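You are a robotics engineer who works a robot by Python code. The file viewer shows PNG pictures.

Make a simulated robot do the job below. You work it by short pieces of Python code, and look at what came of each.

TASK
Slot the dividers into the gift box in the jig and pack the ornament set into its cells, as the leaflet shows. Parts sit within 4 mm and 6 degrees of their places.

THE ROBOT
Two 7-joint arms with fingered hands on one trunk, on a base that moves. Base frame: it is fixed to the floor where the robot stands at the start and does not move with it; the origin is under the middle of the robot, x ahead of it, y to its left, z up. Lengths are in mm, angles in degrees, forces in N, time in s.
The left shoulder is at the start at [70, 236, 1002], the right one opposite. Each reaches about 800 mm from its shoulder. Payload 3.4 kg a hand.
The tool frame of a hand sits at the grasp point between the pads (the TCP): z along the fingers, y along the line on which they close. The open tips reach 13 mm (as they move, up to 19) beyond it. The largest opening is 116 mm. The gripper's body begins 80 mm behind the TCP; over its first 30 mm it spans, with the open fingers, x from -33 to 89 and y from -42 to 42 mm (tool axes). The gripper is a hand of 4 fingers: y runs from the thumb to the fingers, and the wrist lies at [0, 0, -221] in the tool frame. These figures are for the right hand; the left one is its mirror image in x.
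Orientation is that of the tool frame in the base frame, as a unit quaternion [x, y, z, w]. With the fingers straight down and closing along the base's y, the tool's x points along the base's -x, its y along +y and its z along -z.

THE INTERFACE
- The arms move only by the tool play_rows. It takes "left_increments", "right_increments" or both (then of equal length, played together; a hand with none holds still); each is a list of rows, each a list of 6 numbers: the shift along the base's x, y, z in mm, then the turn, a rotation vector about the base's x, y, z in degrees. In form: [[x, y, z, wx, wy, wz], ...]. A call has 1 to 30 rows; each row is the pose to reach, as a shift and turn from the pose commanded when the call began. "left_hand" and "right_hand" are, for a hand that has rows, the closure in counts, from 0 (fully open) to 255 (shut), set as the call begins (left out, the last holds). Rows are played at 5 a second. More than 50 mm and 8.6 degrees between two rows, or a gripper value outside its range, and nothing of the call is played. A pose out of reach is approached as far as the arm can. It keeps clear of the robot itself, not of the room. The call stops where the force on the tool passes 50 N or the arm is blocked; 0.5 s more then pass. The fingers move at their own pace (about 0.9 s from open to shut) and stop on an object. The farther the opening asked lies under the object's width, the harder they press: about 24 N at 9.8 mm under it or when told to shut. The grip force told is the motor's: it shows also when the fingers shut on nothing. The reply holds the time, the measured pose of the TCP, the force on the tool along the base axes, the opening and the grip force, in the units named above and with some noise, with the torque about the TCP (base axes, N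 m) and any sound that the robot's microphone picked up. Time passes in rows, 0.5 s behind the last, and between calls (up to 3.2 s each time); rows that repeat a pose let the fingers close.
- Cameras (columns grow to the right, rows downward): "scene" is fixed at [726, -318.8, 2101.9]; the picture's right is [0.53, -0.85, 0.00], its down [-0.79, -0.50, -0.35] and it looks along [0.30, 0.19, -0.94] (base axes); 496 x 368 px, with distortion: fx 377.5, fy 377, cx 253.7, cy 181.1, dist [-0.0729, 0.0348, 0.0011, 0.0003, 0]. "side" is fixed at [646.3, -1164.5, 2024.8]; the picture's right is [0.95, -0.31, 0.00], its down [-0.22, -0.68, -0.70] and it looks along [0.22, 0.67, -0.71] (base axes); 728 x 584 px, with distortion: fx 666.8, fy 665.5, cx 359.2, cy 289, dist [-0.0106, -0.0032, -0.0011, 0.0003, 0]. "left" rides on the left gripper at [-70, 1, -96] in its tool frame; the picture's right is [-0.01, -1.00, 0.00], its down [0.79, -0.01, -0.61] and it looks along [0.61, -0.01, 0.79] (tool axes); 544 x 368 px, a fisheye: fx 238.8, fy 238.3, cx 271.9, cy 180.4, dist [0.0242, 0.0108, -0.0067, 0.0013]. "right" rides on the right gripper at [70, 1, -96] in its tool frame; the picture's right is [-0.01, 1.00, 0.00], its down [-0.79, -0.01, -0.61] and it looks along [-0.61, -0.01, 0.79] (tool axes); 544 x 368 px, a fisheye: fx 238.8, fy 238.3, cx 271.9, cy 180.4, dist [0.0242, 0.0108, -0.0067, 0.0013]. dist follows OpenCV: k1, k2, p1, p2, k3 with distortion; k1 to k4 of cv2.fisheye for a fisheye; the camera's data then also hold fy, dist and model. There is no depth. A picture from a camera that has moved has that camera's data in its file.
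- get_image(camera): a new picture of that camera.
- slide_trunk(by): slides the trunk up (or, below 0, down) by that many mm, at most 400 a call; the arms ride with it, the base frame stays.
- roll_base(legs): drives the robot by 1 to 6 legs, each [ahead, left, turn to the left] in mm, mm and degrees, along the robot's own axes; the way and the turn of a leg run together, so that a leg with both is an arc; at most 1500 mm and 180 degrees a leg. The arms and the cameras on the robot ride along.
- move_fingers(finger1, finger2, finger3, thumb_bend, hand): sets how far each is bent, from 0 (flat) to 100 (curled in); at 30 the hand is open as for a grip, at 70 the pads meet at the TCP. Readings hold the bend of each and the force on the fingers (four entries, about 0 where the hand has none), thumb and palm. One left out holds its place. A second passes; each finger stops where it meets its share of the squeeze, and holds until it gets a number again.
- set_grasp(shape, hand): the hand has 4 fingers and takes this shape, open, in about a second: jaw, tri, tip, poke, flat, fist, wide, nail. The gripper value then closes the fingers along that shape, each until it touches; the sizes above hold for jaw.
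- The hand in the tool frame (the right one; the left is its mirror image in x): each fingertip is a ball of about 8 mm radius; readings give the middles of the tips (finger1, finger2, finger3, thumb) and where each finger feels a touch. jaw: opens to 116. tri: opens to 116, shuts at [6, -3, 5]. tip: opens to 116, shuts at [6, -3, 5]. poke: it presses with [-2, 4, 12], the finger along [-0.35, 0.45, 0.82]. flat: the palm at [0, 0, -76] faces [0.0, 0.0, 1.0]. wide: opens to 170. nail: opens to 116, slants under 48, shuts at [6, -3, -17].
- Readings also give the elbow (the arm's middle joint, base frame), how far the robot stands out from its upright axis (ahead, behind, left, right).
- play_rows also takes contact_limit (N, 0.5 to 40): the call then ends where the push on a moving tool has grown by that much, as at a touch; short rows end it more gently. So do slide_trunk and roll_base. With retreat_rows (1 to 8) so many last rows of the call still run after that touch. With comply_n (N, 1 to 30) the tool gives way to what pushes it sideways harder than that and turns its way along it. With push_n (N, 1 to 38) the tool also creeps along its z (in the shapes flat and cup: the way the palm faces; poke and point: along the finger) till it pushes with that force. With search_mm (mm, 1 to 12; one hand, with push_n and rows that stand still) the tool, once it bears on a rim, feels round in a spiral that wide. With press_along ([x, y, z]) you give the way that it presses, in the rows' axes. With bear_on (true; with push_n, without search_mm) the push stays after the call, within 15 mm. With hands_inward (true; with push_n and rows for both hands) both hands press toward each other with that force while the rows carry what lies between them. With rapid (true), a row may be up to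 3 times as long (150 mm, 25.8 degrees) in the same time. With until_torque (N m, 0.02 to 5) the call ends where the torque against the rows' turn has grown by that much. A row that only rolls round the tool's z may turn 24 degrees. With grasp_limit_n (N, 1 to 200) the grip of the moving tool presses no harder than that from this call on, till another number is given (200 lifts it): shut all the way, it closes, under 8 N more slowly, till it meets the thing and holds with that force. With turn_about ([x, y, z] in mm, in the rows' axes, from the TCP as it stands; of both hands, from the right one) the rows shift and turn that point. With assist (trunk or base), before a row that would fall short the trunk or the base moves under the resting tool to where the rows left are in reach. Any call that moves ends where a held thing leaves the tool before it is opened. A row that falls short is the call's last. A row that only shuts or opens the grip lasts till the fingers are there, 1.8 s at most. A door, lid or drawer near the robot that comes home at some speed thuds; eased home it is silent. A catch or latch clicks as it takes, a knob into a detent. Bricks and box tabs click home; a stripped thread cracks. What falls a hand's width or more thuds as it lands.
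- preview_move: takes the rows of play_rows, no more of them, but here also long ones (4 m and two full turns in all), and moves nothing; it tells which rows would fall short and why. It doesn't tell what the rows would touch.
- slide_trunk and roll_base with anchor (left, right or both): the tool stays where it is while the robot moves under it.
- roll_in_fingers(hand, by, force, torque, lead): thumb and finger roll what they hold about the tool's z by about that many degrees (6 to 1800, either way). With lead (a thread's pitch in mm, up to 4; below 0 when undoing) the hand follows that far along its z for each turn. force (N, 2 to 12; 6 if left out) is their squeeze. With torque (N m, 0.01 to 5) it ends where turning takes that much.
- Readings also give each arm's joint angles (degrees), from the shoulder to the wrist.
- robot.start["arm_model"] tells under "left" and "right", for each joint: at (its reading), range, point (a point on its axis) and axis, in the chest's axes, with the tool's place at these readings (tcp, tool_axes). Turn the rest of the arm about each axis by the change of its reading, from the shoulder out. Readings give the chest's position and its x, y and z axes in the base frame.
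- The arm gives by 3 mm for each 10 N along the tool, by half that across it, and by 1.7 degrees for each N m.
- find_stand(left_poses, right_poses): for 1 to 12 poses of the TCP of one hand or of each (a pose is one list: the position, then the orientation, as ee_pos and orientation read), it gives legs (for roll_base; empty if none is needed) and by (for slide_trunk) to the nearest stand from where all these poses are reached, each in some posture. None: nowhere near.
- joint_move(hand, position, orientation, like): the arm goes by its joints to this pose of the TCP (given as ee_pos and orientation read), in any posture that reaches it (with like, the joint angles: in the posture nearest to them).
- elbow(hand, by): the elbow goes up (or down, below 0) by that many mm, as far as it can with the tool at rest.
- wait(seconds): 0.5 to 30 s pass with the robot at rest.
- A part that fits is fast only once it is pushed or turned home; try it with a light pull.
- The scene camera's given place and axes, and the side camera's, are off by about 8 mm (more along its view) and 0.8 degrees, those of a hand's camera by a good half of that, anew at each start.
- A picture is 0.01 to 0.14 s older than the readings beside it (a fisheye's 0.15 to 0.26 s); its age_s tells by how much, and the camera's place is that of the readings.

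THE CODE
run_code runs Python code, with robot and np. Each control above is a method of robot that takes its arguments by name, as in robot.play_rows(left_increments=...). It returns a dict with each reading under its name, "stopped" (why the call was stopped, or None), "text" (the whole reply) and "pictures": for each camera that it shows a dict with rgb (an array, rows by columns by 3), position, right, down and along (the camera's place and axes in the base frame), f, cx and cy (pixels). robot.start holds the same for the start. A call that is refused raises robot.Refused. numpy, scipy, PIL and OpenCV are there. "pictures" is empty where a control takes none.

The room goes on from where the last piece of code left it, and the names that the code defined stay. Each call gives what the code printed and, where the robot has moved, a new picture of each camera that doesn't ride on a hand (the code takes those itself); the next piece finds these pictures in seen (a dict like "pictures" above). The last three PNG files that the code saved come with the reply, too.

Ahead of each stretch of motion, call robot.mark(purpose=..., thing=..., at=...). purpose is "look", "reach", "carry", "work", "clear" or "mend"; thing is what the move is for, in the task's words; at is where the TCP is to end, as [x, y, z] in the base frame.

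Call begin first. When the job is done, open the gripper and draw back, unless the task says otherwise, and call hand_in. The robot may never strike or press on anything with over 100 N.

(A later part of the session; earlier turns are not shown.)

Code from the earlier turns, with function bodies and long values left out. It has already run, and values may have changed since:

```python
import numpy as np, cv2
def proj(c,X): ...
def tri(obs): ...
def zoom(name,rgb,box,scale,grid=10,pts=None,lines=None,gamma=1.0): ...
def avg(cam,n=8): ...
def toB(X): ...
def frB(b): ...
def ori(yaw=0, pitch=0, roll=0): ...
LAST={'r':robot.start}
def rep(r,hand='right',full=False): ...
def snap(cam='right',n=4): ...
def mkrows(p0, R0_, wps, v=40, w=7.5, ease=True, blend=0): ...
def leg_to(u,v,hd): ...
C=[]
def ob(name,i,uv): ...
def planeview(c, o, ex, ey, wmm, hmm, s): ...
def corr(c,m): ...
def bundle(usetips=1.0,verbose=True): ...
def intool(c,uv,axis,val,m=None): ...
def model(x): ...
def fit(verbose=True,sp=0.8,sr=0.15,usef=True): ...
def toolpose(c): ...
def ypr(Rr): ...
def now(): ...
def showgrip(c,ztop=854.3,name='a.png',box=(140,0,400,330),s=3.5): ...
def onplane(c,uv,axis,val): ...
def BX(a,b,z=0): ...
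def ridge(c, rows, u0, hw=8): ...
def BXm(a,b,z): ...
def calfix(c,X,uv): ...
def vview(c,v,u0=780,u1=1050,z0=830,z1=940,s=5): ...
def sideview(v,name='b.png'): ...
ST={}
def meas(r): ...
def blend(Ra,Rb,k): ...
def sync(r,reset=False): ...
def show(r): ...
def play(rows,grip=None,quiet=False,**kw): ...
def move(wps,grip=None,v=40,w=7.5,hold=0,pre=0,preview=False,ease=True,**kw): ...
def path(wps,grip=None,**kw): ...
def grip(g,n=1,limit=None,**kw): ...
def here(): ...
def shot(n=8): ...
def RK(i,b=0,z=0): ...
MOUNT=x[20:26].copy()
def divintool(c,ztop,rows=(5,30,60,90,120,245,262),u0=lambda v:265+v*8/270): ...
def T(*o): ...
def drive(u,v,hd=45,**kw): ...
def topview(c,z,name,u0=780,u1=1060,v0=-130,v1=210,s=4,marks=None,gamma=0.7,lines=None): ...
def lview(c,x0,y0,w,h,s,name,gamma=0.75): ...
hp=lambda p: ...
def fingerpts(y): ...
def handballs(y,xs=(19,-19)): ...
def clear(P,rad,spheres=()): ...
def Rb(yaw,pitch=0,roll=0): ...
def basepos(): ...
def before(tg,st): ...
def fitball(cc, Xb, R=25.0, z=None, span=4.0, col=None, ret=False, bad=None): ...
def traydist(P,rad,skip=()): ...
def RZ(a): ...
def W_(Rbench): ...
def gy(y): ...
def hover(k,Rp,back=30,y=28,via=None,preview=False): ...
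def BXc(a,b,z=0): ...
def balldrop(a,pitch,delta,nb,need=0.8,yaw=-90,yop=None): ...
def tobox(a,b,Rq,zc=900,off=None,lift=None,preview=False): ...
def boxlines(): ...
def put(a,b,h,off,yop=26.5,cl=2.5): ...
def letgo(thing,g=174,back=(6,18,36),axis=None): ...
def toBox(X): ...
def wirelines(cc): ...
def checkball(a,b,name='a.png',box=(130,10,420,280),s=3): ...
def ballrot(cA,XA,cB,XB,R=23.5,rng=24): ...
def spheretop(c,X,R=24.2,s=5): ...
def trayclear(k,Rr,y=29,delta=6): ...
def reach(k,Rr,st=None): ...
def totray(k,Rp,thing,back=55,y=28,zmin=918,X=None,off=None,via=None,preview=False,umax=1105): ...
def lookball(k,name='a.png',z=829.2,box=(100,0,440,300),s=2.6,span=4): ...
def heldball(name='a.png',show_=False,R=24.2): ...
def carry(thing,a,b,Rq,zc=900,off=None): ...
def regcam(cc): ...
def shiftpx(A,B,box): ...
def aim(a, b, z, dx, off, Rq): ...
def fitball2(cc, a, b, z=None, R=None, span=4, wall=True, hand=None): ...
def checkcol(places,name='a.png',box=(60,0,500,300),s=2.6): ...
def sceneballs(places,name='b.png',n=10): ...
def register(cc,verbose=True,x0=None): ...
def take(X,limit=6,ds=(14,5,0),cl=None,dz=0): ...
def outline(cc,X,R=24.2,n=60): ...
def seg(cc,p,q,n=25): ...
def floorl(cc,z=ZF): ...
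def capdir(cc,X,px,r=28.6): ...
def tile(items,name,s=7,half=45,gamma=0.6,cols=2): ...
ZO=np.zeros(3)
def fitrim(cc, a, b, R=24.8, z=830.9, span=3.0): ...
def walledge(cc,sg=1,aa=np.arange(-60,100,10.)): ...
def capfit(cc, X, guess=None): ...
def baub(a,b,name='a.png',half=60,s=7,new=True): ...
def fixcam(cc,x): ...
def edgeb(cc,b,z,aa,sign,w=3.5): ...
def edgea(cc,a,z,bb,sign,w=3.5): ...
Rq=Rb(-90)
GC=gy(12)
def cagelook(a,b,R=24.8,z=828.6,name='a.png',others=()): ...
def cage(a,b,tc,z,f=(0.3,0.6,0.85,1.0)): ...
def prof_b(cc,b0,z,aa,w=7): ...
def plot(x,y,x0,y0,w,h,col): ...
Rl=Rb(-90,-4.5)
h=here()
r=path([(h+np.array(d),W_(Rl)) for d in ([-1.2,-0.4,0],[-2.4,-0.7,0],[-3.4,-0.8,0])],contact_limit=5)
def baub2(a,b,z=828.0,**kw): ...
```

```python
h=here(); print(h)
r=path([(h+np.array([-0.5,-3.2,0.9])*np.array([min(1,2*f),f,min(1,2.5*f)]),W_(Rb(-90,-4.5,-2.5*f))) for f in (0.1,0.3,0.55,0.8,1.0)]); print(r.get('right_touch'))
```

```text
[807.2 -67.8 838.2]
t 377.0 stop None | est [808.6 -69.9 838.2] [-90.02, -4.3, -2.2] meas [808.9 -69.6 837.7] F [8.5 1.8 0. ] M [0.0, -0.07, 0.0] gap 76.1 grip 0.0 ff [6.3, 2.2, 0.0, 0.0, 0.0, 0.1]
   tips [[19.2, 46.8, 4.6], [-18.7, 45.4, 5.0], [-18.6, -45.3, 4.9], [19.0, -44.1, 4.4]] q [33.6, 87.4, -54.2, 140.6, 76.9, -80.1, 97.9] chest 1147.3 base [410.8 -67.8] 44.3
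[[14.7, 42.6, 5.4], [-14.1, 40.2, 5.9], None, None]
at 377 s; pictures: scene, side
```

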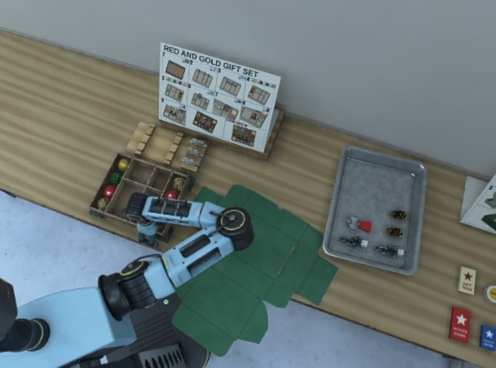

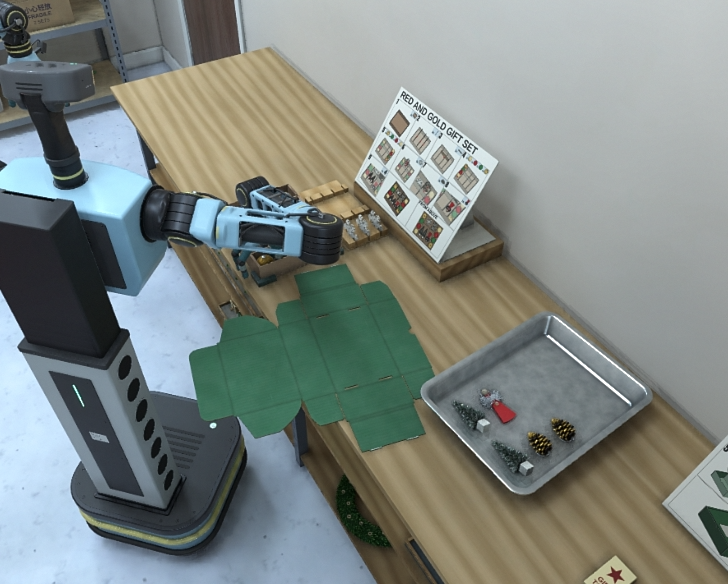

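```python
c2,dx,tc=baub2(-83.3,-112.5)
```

```text
shot 103
   register: da,db,dyaw,dz [-3.9, 2.71, -0.0, 0.82] {'a-108': (31, 0.0), 'b-81': (8, -0.1)}
tcp in box [-104.1 -113.1  837.3]
   rim: in box [ -82.7 -111.8] R 25.6 inliers 49 of 50
   cap tilt toward u -5.1, toward v -1.9
at 377 s; pictures: a.png
```

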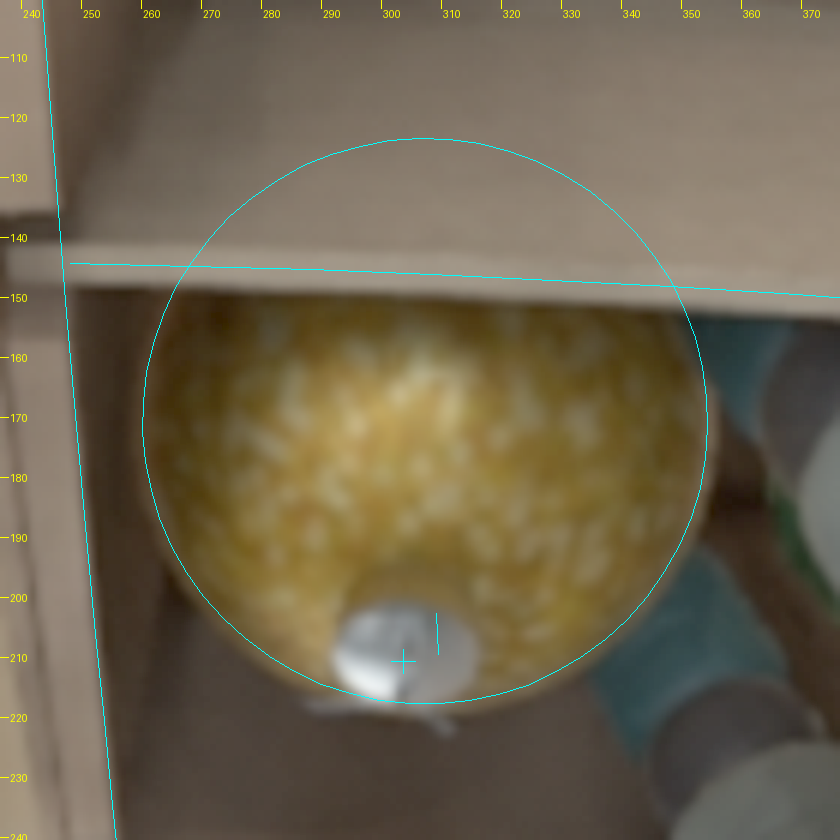

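```python
h=here(); p0=toB(ST['p']); print(h,p0)
t1=np.array([p0[0]+5.6,p0[1]+0.6,838.3])
r=path([(h+(t1-h)*0.4,W_(Rb(-90,-4.5,-2.2))),(h+(t1-h)*0.8,W_(Rb(-90,-4.5,-1.2))),(t1,W_(Rl)),(t1+[0.3,0,6],W_(Rl)),(t1+[0.5,0,20],W_(Rl)),(t1+[2,0,36],W_(Rl))])
tg=aim(-82.5,-111.5,882,np.array([-3,1.5,0,0]),ZO,Rq)
r=path([(tg+[-8,0,0],W_(Rb(-90,-3))),(tg+[-2,0,0],W_(Rb(-90,-1))),(tg,W_(Rq)),(tg+[0,0,-6],W_(Rq)),(tg+[0,0,-12],W_(Rq)),(tg+[0,0,-16],W_(Rq))],grip=GC)
```

```text
[807.  -70.7 838.6] [808.6 -69.9 838.2]
t 378.8 stop None | est [815.6 -69.2 874.7] [-89.79, -4.49, -0.07] meas [815.3 -69.1 874.9] F [-0.  -0.2 -0.7] M [-0.0, -0.01, -0.04] gap 75.2 grip 0.1 ff [0.0, 0.0, 0.0, 0.0, 0.0, 0.1]
   tips [[19.8, 43.7, 4.8], [-18.7, 45.4, 5.0], [-18.6, -45.3, 4.9], [19.0, -44.1, 4.4]] q [37.1, 92.0, -49.8, 142.0, 85.3, -80.5, 94.7] chest 1148.0 base [410.7 -67.9] 44.3
t 380.5 stop None | est [830.3 -69.8 866.6] [-89.77, -0.2, 0.12] meas [829.8 -69.9 866.9] F [-0.4 -0.6  1.9] M [-0.05, 0.04, 0.0] gap 7.6 grip 0.1 ff [0.0, 0.0, 1.9, 0.0, 0.1, 0.1]
   tips [[18.4, 11.7, 4.1], [-20.0, 12.3, 4.7], [-19.1, -10.4, 3.1], [19.4, -12.1, 5.2]] q [35.9, 92.2, -50.6, 141.8, 79.7, -79.4, 95.3] chest 1148.0 base [410.8 -67.9] 44.3
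at 381 s; pictures: scene, side
```

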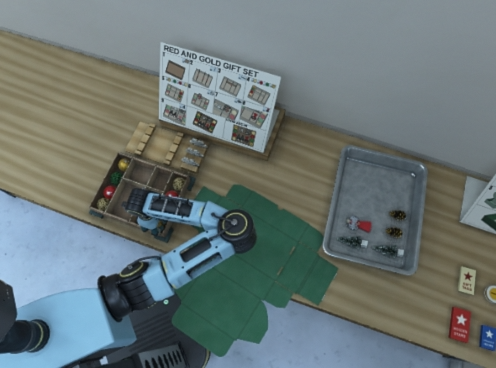

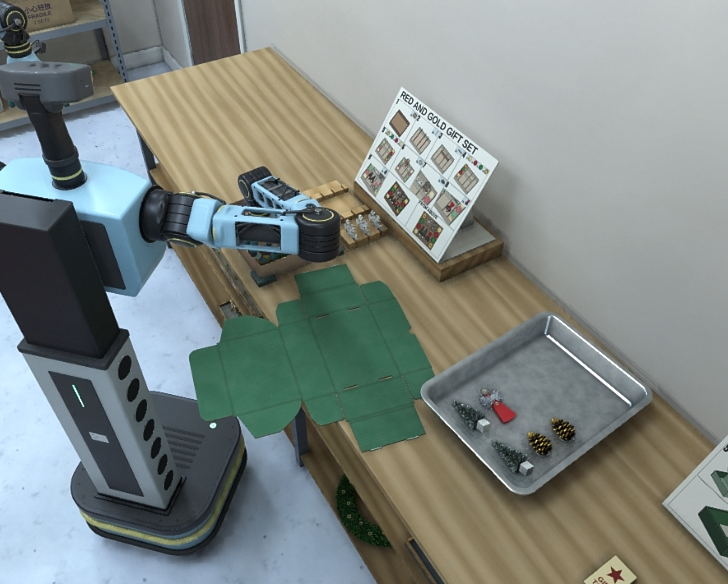

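```python
c2,dx,tc=cagelook(-83.2,-111.5,z=828.5,others=[(-27,-111.5)])
```

```text
shot 104
   register: da,db,dyaw,dz [-3.58, 3.56, -0.22, 3.2] {'a-108': (20, -0.0), 'a29': (13, -0.1), 'b-81': (25, 0.0)}
tcp in box [ -82.3 -114.2  863.4] div [-0.4 -0.4 -0.1  0.1  nan] cross [ 0.2 -0.1 -0.1]
at 381 s; pictures: a.png
```

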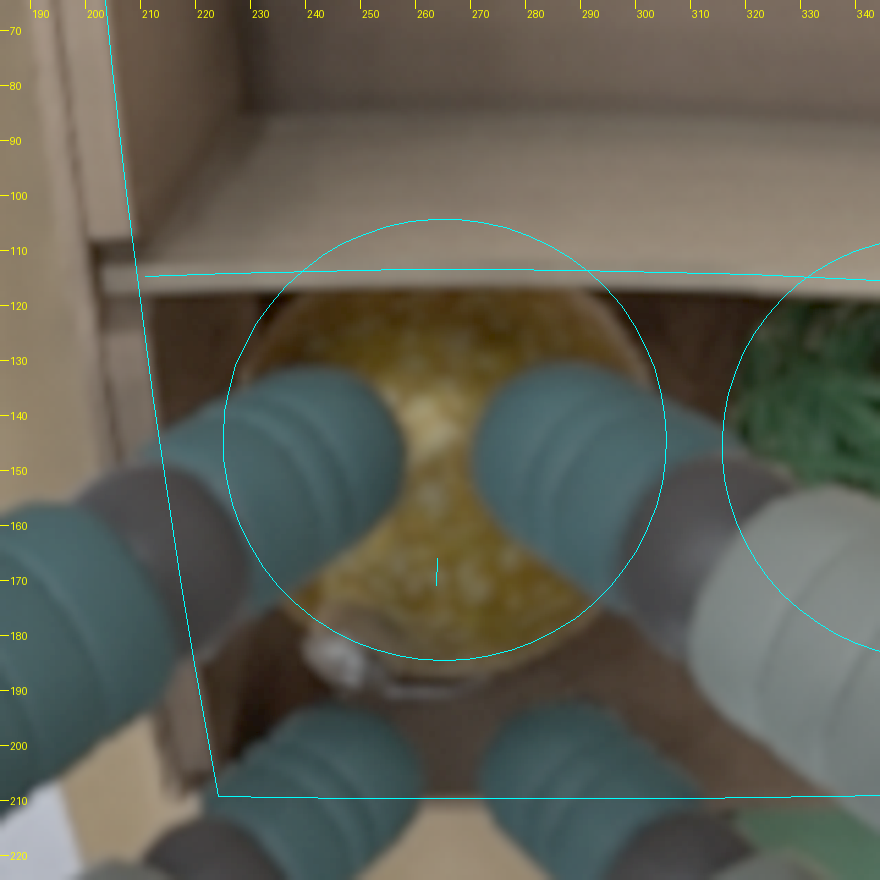

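```python
r=LAST['r']; print(r.get('right_touch')); c=C[-1]
T_=np.array(r['right_fingertips']); f=lambda t: toBox(toB(c['p']+c['R'].apply(t))-[dx[0],dx[1],dx[3]])
print(f(T_)); print([f(np.array(t)) for t in r['right_touch'] if t is not None])
X=BXc(-83.3,-113.3,828.5); n=capdir(c2,X,(246.5,183.5),28.3); print('cap top',toBox(X+n*28.3))
```

```text
[None, None, [-14.0, -12.0, 14.3], None]
[[ -71.1  -95.4  859.2]
 [ -70.4 -133.8  858.6]
 [ -93.1 -133.   860.2]
 [ -94.9  -94.5  858.2]]
[array([ -94.7, -127.9,  849.1])]
   cap tilt toward u -20.8, toward v -19.7
cap top [ -93.3 -122.9  853.2]
at 381 s; pictures: none, as the robot has not moved
```

```python
h=here(); print(h)
r=path([(h+np.array(d),W_(Rq)) for d in ([1.5,1.5,0.3],[3.2,3.0,-0.5],[4.6,4.0,-3],[5.4,4.4,-6],[5.7,4.5,-8.2],[5.8,4.5,-9.2])],contact_limit=5); print(r.get('right_touch'))
```

```text
[830.9 -69.7 866.1]
t 381.9 stop stopped in row 4 (right hand): the force on the tool changed by as much as was asked; the commanded pose now lies on the row's line, as far along as the tool got | est [834.5 -66.  868. ] [-89.69, -0.4, 0.12] meas [834.5 -66.  868. ] F [-0.1 -1.2  2.3] M [-0.03, 0.03, -0.03] gap 8.1 grip 0.0 ff [0.0, 0.0, 2.6, 0.0, 0.1, 0.1]
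   tips [[18.4, 11.7, 4.1], [-20.0, 12.3, 4.7], [-18.7, -13.1, 5.6], [19.4, -12.1, 5.2]] q [36.2, 91.0, -50.0, 140.7, 80.1, -80.6, 95.0] chest 1147.9 base [410.8 -67.8] 44.3
   >> stopped in row 4 (right hand): the force on the tool changed by as much as was asked; the commanded pose now lies on the row's line, as far along as the tool got
[None, None, [-14.0, -13.1, 14.1], None]
at 382 s; pictures: scene, side
```

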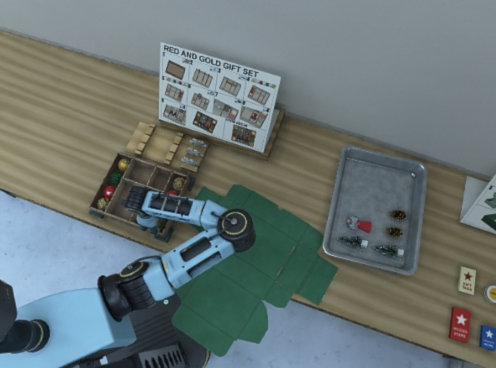

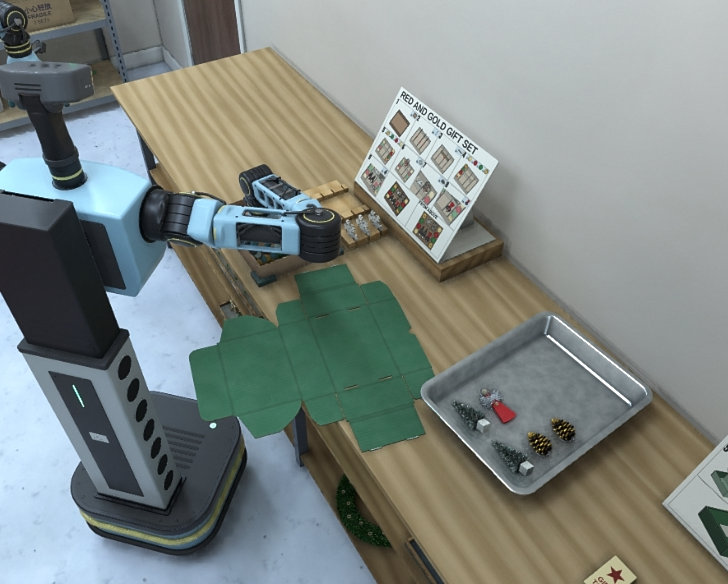

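```python
c2,dx,tc=cagelook(-76.5,-109.6,z=828.5,others=[(-27,-111.5)])
```

```text
shot 105
   register: da,db,dyaw,dz [-2.29, 3.94, -0.24, 2.9] {'a-108': (20, 0.0), 'a29': (14, -0.2), 'a108': (8, 1.1), 'b-81': (28, 0.0)}
tcp in box [ -79.4 -110.8  865.1] div [-0.2 -0.4 -0.5 -0.2 -0.4] cross [0.1 0.2 0.1]
at 382 s; pictures: a.png
```

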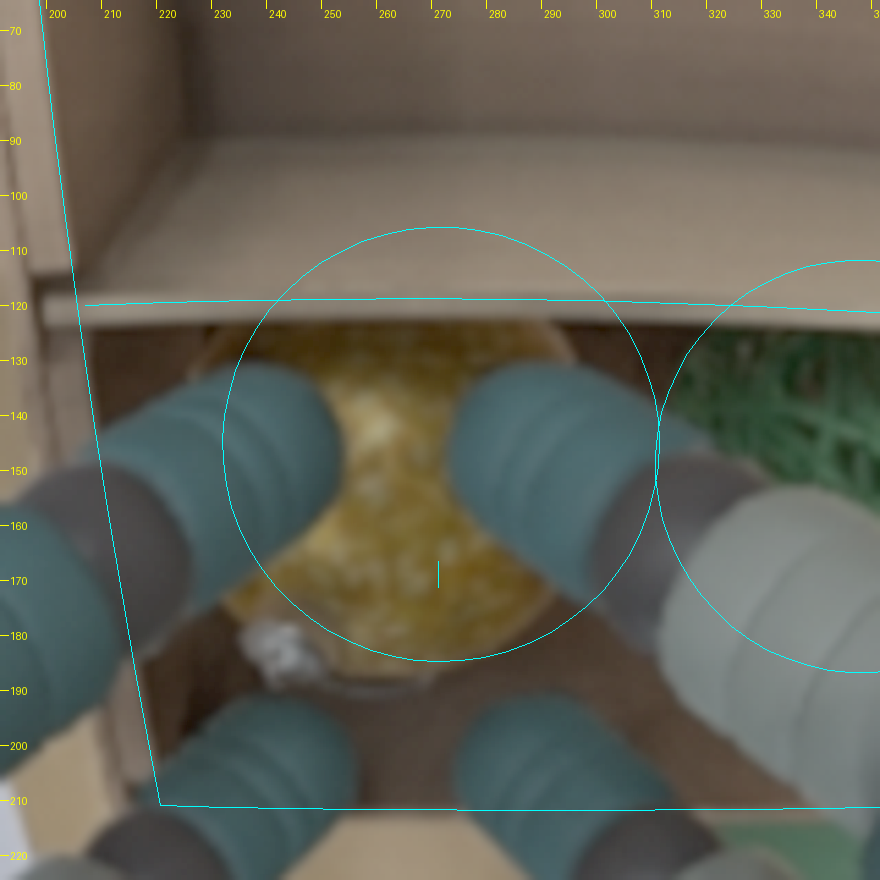

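```python
h=here(); print(h)
b0=h+[-85.6-tc[0],-114.0-tc[1],0]; b0[2]=860.3
r=path([(h+[-1,-0.5,2.5],W_(Rq)),(b0+[1.5,0.7,10],W_(Rq)),(b0+[0,0,7],W_(Rq)),(b0+[0,0,3],W_(Rq)),(b0,W_(Rq))],contact_limit=4); print(r.get('right_touch'))
```

```text
[834.5 -65.8 867.3]
t 383.4 stop None | est [828.6 -68.3 860.9] [-90.17, 0.22, -0.2] meas [828.7 -68.1 861. ] F [-0.7 -0.3  0.1] M [0.01, 0.01, -0.02] gap 7.5 grip 0.0 ff [0.1, 0.0, 0.0, 0.0, 0.0, 0.1]
   tips [[18.4, 11.7, 4.1], [-20.0, 12.3, 4.7], [-18.5, -11.7, 4.9], [19.4, -12.1, 5.2]] q [35.0, 90.7, -51.0, 142.0, 77.3, -80.0, 97.3] chest 1148.0 base [410.8 -67.9] 44.3
None
at 383 s; pictures: scene, side
```

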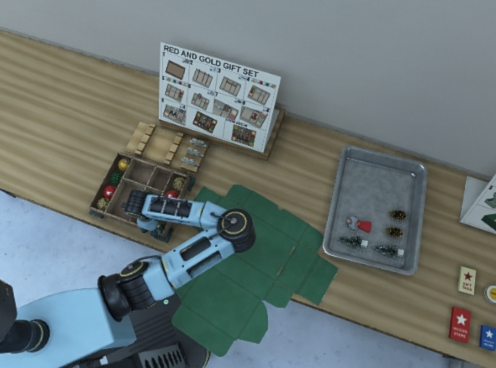

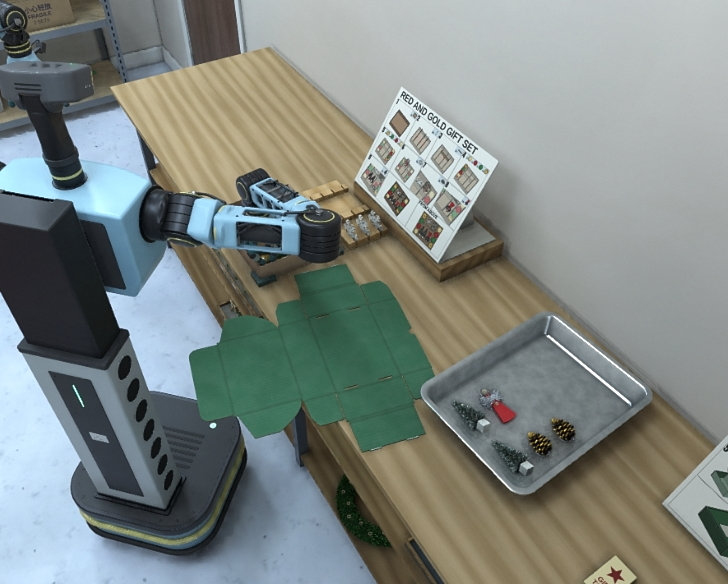

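```python
c2,dx,tc=cagelook(-83.2,-111.6,z=828.5,others=[(-27,-111.5)])
```

```text
shot 106
   register: da,db,dyaw,dz [-2.98, 3.91, 0.01, 3.35] {'a-108': (20, -0.0), 'a29': (12, -0.0), 'b-81': (23, -0.0)}
tcp in box [ -85.  -112.7  857.5] div [ nan  nan -0.1 -0.1  nan] cross [ 0.1 -0.1 -0.2]
at 383 s; pictures: a.png
```

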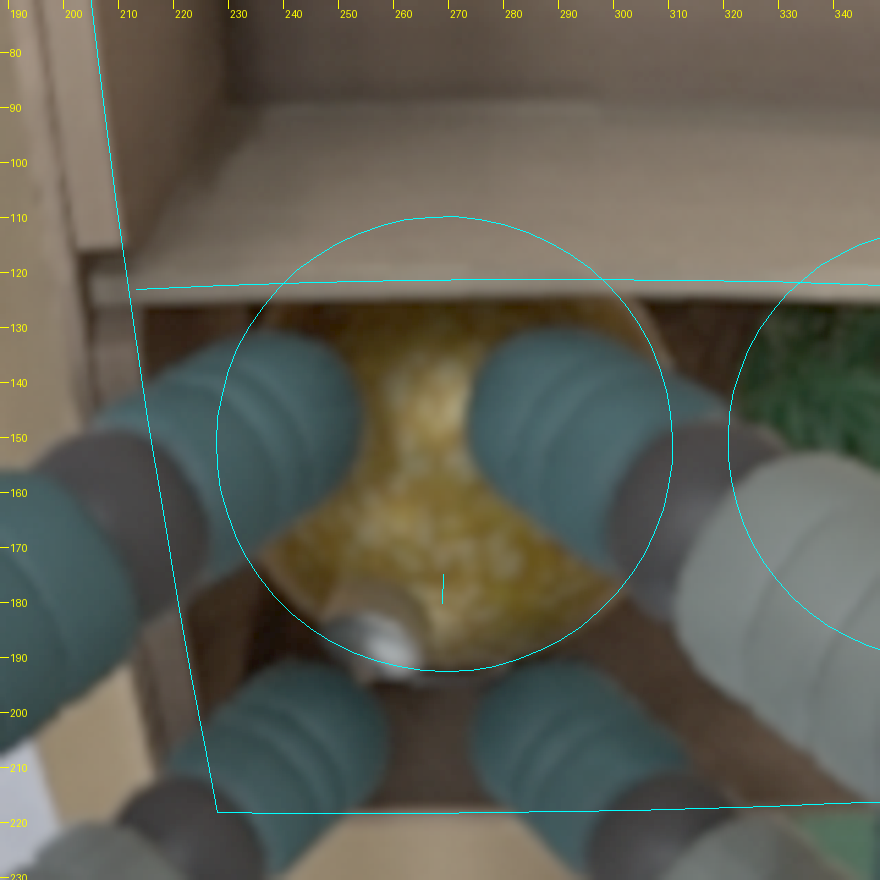

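```python
h=here(); print(h)
r=path([(h+np.array(d),W_(Rq)) for d in ([1.5,0.6,-0.5],[3.3,1.3,-1.4],[5.2,2.0,-2.3],[7,2.6,-3.0],[8.4,2.9,-3.3])],contact_limit=5); print(r.get('right_touch'))
```

```text
[828.5 -68.6 860.7]
t 384.8 stop None | est [836.5 -65.4 857.6] [-90.14, 0.15, -0.16] meas [836.4 -65.3 857.7] F [-0.2 -0.1  1.4] M [0.02, 0.01, 0.0] gap 7.6 grip 0.0 ff [0.2, 0.2, 0.9, 0.0, 0.4, 0.0]
   tips [[18.4, 11.7, 4.1], [-20.0, 12.3, 4.7], [-18.5, -11.7, 4.9], [19.4, -12.1, 5.2]] q [34.9, 89.5, -50.9, 140.1, 77.2, -80.4, 96.1] chest 1148.0 base [410.8 -67.9] 44.3
[None, None, [-13.9, -13.5, 14.2], [13.8, -12.9, 13.7]]
at 385 s; pictures: scene, side
```

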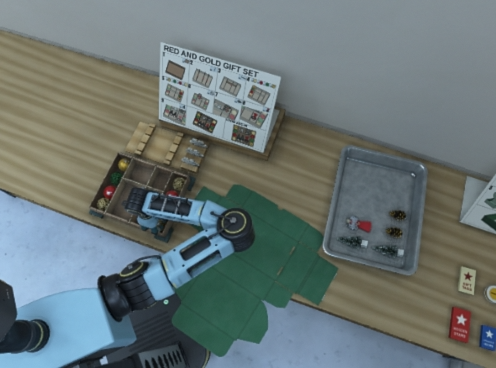

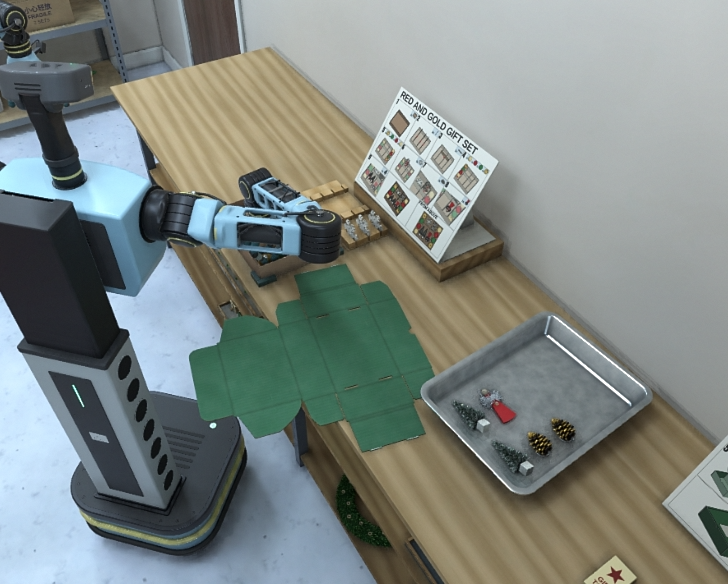

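```python
c2,dx,tc=cagelook(-76.5,-109.6,z=828.5,others=[(-27,-111.5)])
```

```text
shot 107
   register: da,db,dyaw,dz [-1.88, 4.2, -0.05, 2.9] {'a-108': (23, 0.0), 'a29': (14, -0.1), 'a108': (7, 1.9), 'b-81': (27, 0.0)}
tcp in box [ -78.1 -110.2  854.7] div [ nan  nan -0.2  nan -0.4] cross [-0.1  0.1 -0.1]
at 385 s; pictures: a.png
```

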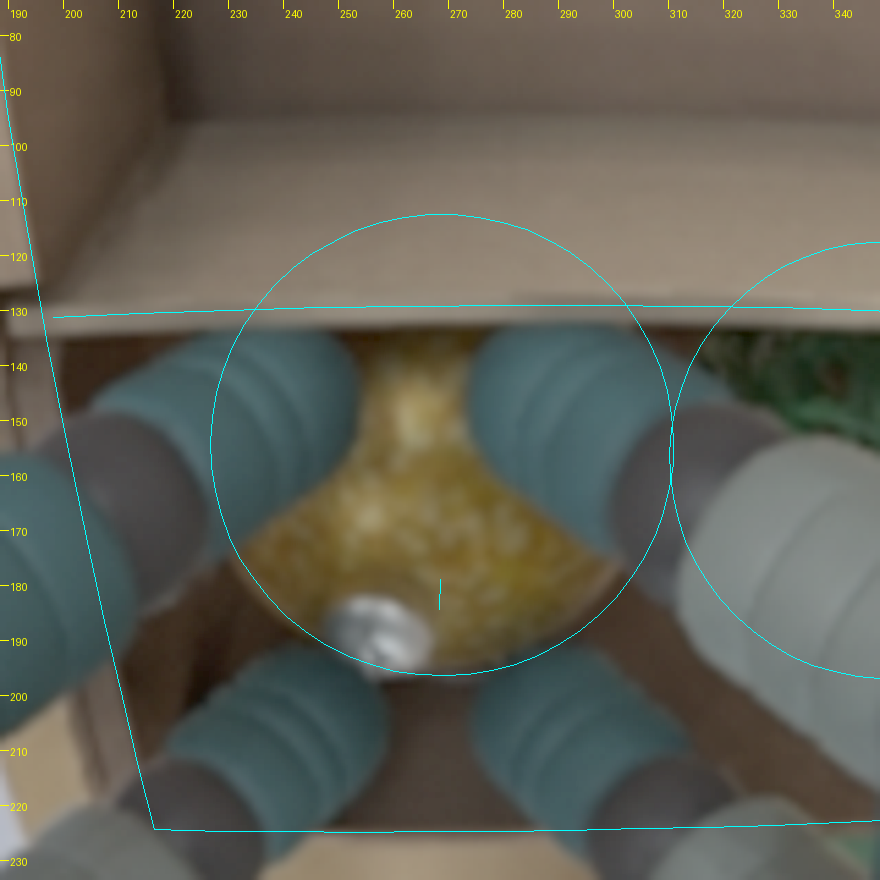

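```python
h=here()
r=path([(h+[0,0,1.5],W_(Rq)),(h+[0,0,6],W_(Rq)),(h+[0,0,18],W_(Rq)),(h+[0,-2,32],W_(Rq))])
r=robot.set_grasp(shape='nail',hand='right'); sync(r); show(r); print(r['right_bend'],r['right_shape'])
```

```text
t 386.2 stop None | est [836.3 -67.7 888.9] [-90.15, 0.01, 0.19] meas [836.2 -67.7 888.6] F [0.2 0.5 0.2] M [0.02, 0.01, 0.01] gap 7.6 grip 0.0 ff [0.1, 0.0, 0.0, 0.0, 0.1, 0.1]
   tips [[18.4, 11.7, 4.1], [-20.0, 12.3, 4.7], [-18.5, -11.7, 4.9], [19.4, -12.1, 5.2]] q [38.1, 92.8, -47.3, 141.9, 83.9, -82.3, 94.9] chest 1148.0 base [410.8 -67.9] 44.3
t 387.1 stop None | est [836.1 -68.2 888.6] [-90.18, -0.01, 0.18] meas [835.9 -68.5 888.4] F [ 0.2 -0.  -0.1] M [-0.01, 0.01, 0.0] gap 115.8 grip 0.1 ff [0.0, 0.1, 0.0, 0.0, 0.1, 0.0]
   tips [[18.6, 62.0, 6.0], [-19.5, 63.0, 5.5], [-19.2, -62.3, 6.2], [18.8, -63.8, 5.2]] q [38.0, 93.0, -47.4, 141.8, 84.0, -82.2, 94.9] chest 1148.0 base [410.8 -67.9] 44.3
[32.0, 32.0, 32.0, 30.0] nail
at 387 s; pictures: scene, side
```

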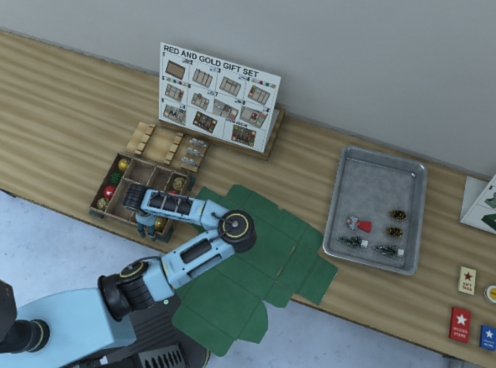

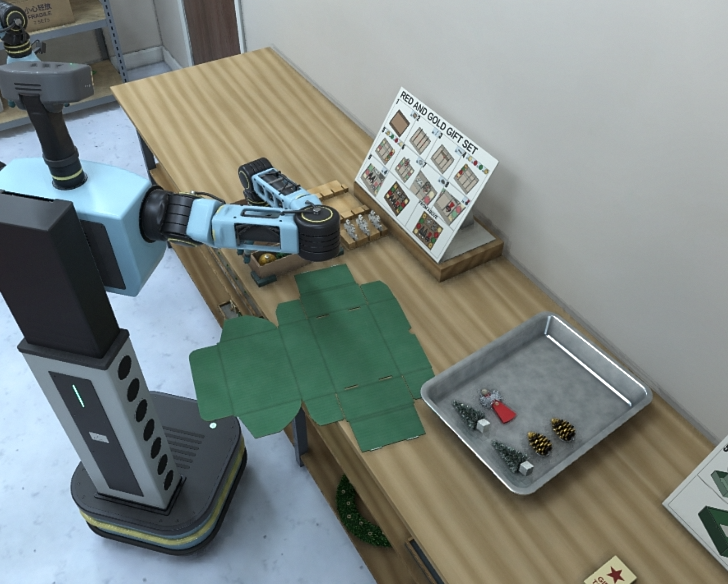

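```python
r=grip(209,4); print(r['right_bend'])
```

```text
t 389.7 stop None | est [836.  -68.3 888.6] [-90.19, -0.01, 0.2] meas [835.9 -68.5 888.4] F [-0.4 -0.3 -0.4] M [0.01, -0.02, 0.03] gap 21.3 grip 0.1 ff [0.1, 0.0, 0.1, 0.0, 0.0, 0.0]
   tips [[19.5, 18.0, -17.0], [-19.1, 19.0, -17.9], [-19.2, -18.0, -18.1], [19.4, -18.9, -17.0]] q [38.0, 92.9, -47.4, 141.8, 84.0, -82.2, 94.9] chest 1148.0 base [410.8 -67.9] 44.3
[68.0, 68.0, 68.0, 48.0]
at 390 s; pictures: scene, side
```

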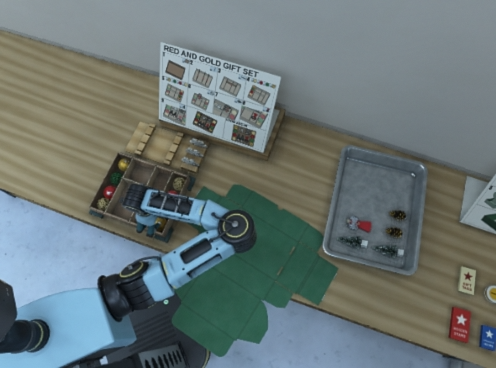

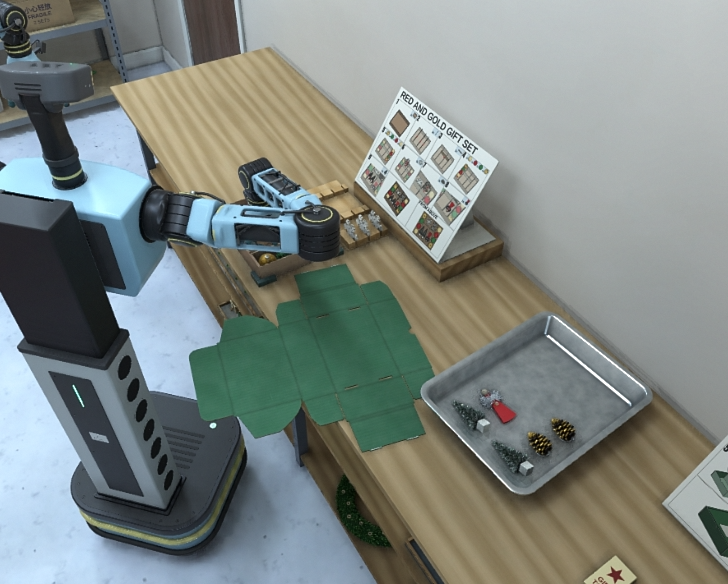

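```python
c=shot(6); cc=corr(c,MOUNT); c2,dx=regcam(cc); tc=toBox(toB(c['p'])-[dx[0],dx[1],dx[3]]); print(tc)
T_=np.array(LAST['r']['right_fingertips'])
zoom('b.png',c['rgb'],(0,0,544,368),2.4,grid=0,gamma=0.7,lines=wirelines(c2)+[outline(cc,toB(c['p']+c['R'].apply(t)),7.5) for t in T_])
im=avg('side',6); zoom('a.png',im['rgb'],(210,150,360,300),6,grid=0,gamma=0.8)
im=avg('scene',6); zoom('c.png',im['rgb'],(90,150,210,260),8,grid=0,gamma=0.8)
```

```text
shot 108
   register: da,db,dyaw,dz [-3.07, 3.17, -0.05, 2.31] {'a-108': (26, 0.0), 'a29': (14, -0.3), 'a108': (24, 0.1), 'b-81': (33, 0.0), 'b-14': (1, 0.0)}
[ -77.5 -112.   886.3]
at 390 s; pictures: b.png, a.png, c.png
```

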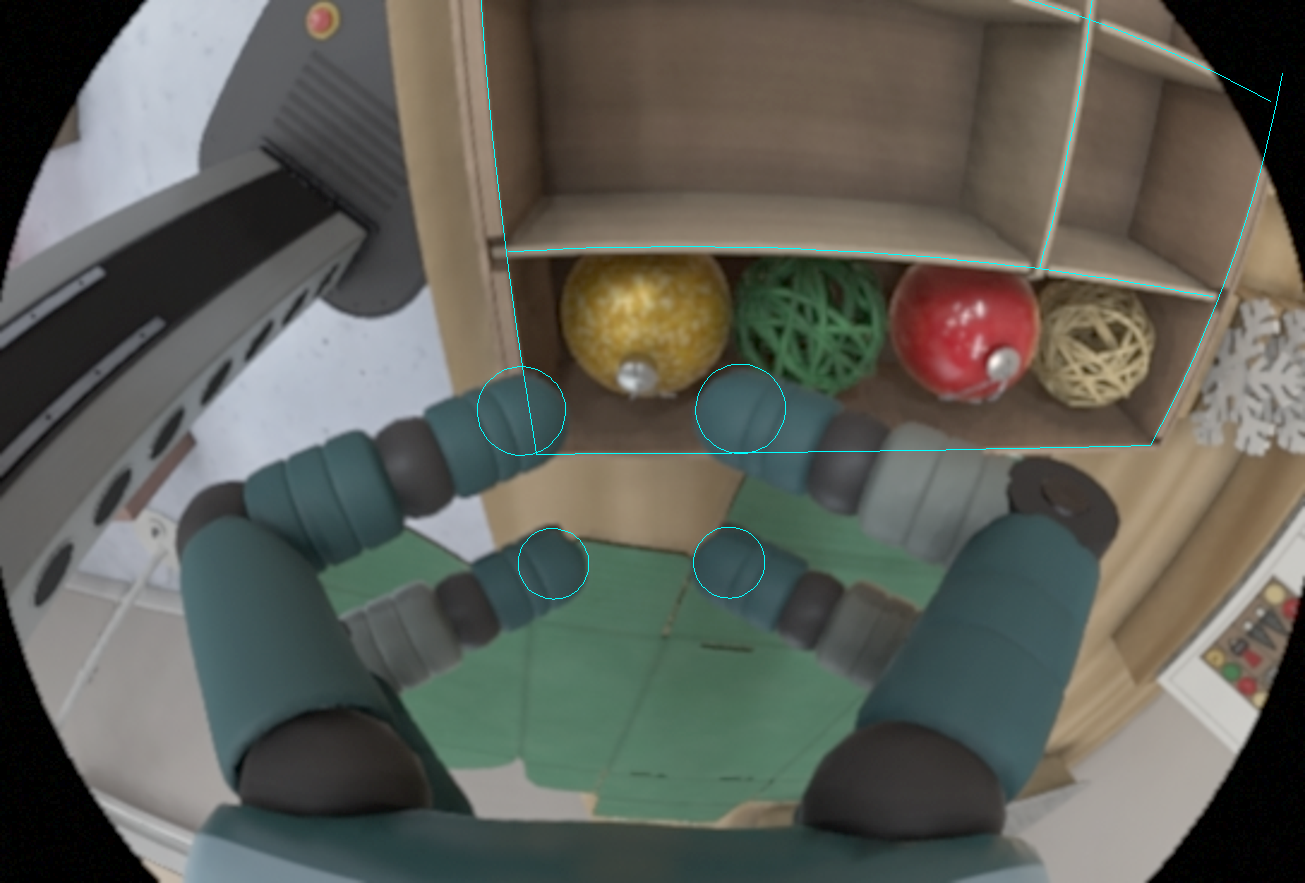

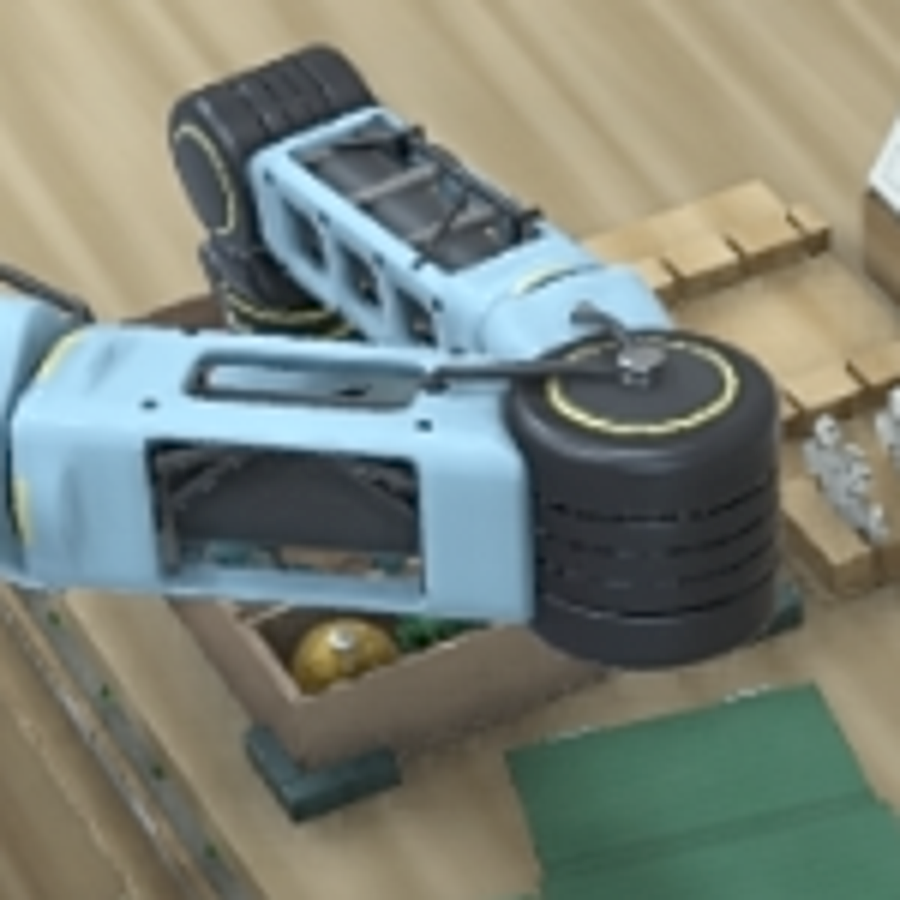

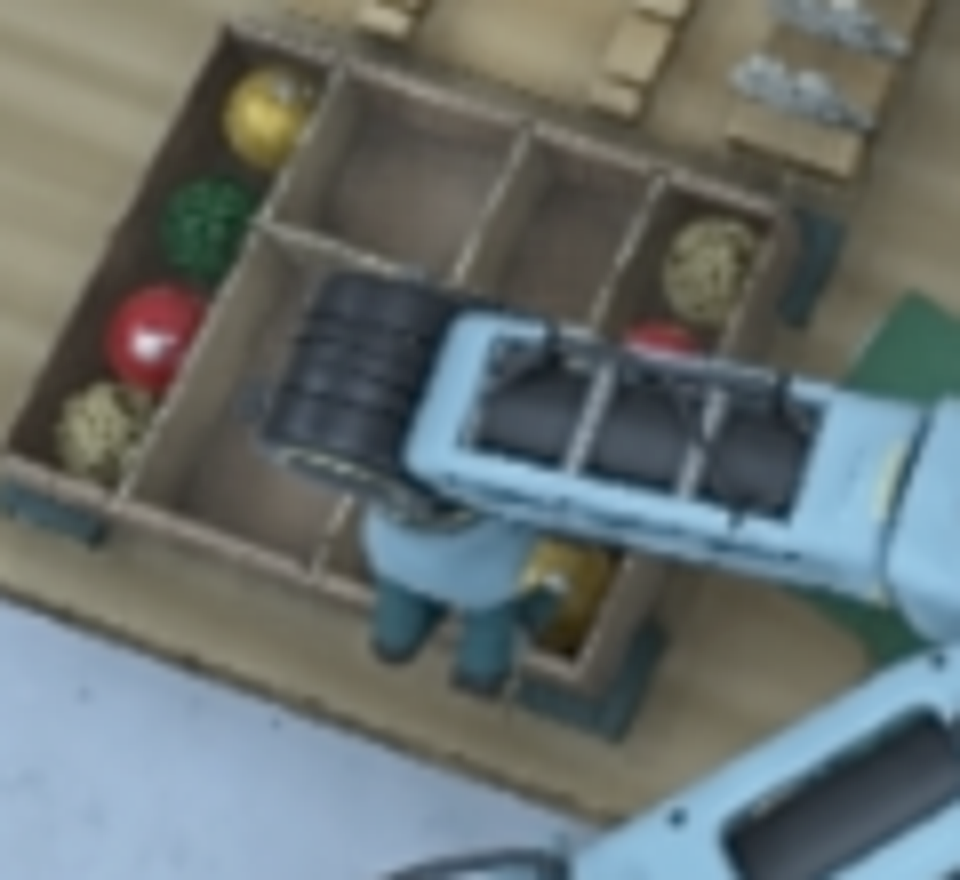

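```python
X,e=fitrim(c2,-78,-109.3,z=828.3); px=capfit(c2,X); n=capdir(c2,X,px,28.3); print('cap',toBox(X+n*27))
r=robot.set_grasp(shape='jaw',hand='right'); sync(r)
Rk=Rb(-90,0,-6); offk=np.array([19,0,4.5])
# the point between the front tips: at the cap's b, 8 mm above the pinch height
tg=aim(-76.5,-112.0,859.6+9,np.array([-2.6,3.6,0,0]),offk,Rk); print(tg,here())
r=path([(here()+(tg-here())*f,W_(Rb(-90,0,-6*min(1,1.5*f)))) for f in (0.05,0.2,0.45,0.75,1.0)],grip=gy(20))
```

```text
rim: in box [ -76.2 -109.6] R 24.9 inliers 70 of 79
   cap tilt toward u -4.8, toward v -12.8
cap [ -78.4 -115.6  854.5]
[837.6 -86.2 875.2] [836.1 -68.2 888.7]
t 392.3 stop None | est [838.6 -85.7 876.3] [-90.03, 0.29, -6.03] meas [839.1 -85.5 876.8] F [-0.6  0.2 -0.6] M [-0.01, -0.01, 0.04] gap 27.2 grip 2.1 ff [0.1, 0.0, 0.0, 0.1, 0.0, 0.2]
   tips [[19.6, 22.1, 5.2], [-19.1, 21.5, 5.0], [-19.7, -22.5, 5.1], [18.8, -21.3, 5.4]] q [36.5, 89.7, -48.4, 140.3, 80.8, -88.7, 95.4] chest 1148.0 base [410.8 -67.9] 44.3
at 392 s; pictures: scene, side
```

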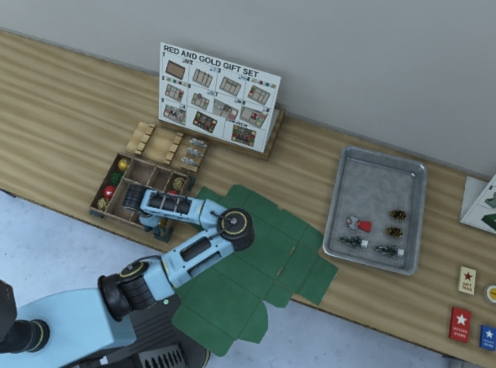

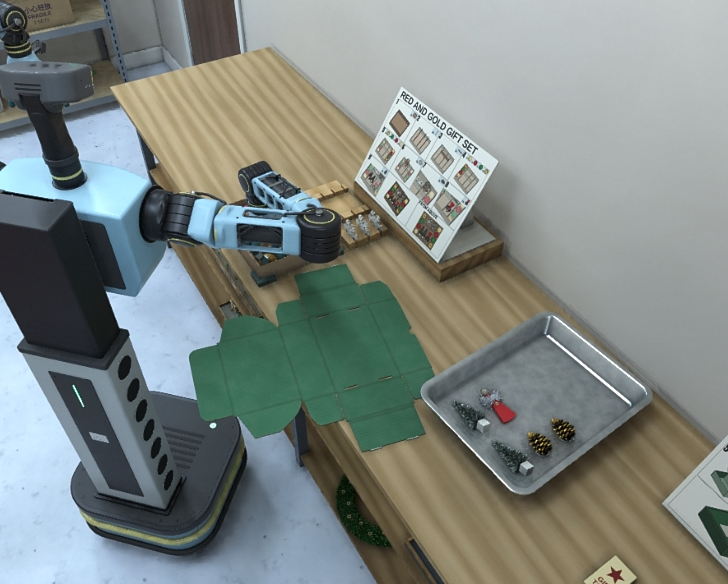

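```python
def pinchlook(a,b,z=828.3):
    c=shot(6); cc=corr(c,MOUNT); c2,dx=regcam(cc); f=lambda t: toBox(toB(c['p']+c['R'].apply(t))-[dx[0],dx[1],dx[3]])
    T_=np.array(LAST['r']['right_fingertips']); TB=f(T_); print('tips',TB,'mid',f(offk))
    try:
        X,e=fitrim(c2,a,b,z=z); px=capfit(c2,X); n=capdir(c2,X,px,28.3); print('cap',toBox(X+n*27)); L=[outline(c2,X,24.8),px+np.array([[-2,0],[2,0]]),px+np.array([[0,-2],[0,2]]),proj(c2,frB([X+[0,0,24],X+[0,0,28.3]]))]
    except Exception as ex: X=BXc(a,b,z); L=[outline(c2,X,24.8)]
    tile([(c2,X+[0,0,15],L+wirelines(c2))],'a.png',s=5.5,half=80,cols=1); return c2,dx,f(offk)
c2,dx,mid=pinchlook(-78,-109.3)
```

```text
shot 109
   register: da,db,dyaw,dz [-3.4, 2.93, -0.11, 2.19] {'a-108': (18, -0.0), 'a29': (10, -0.5), 'a108': (16, 0.2), 'b-81': (30, 0.0)}
tips [[ -52.5 -110.2  867. ]
 [ -53.1 -148.6  871.2]
 [ -97.1 -149.2  871. ]
 [ -95.9 -111.   866.6]] mid [ -74.6 -110.7  867.6]
   rim: in box [ -76.1 -109.7] R 24.9 inliers 68 of 75
   cap tilt toward u -4.6, toward v -13.0
cap [ -78.2 -115.7  854.5]
at 392 s; pictures: a.png
```

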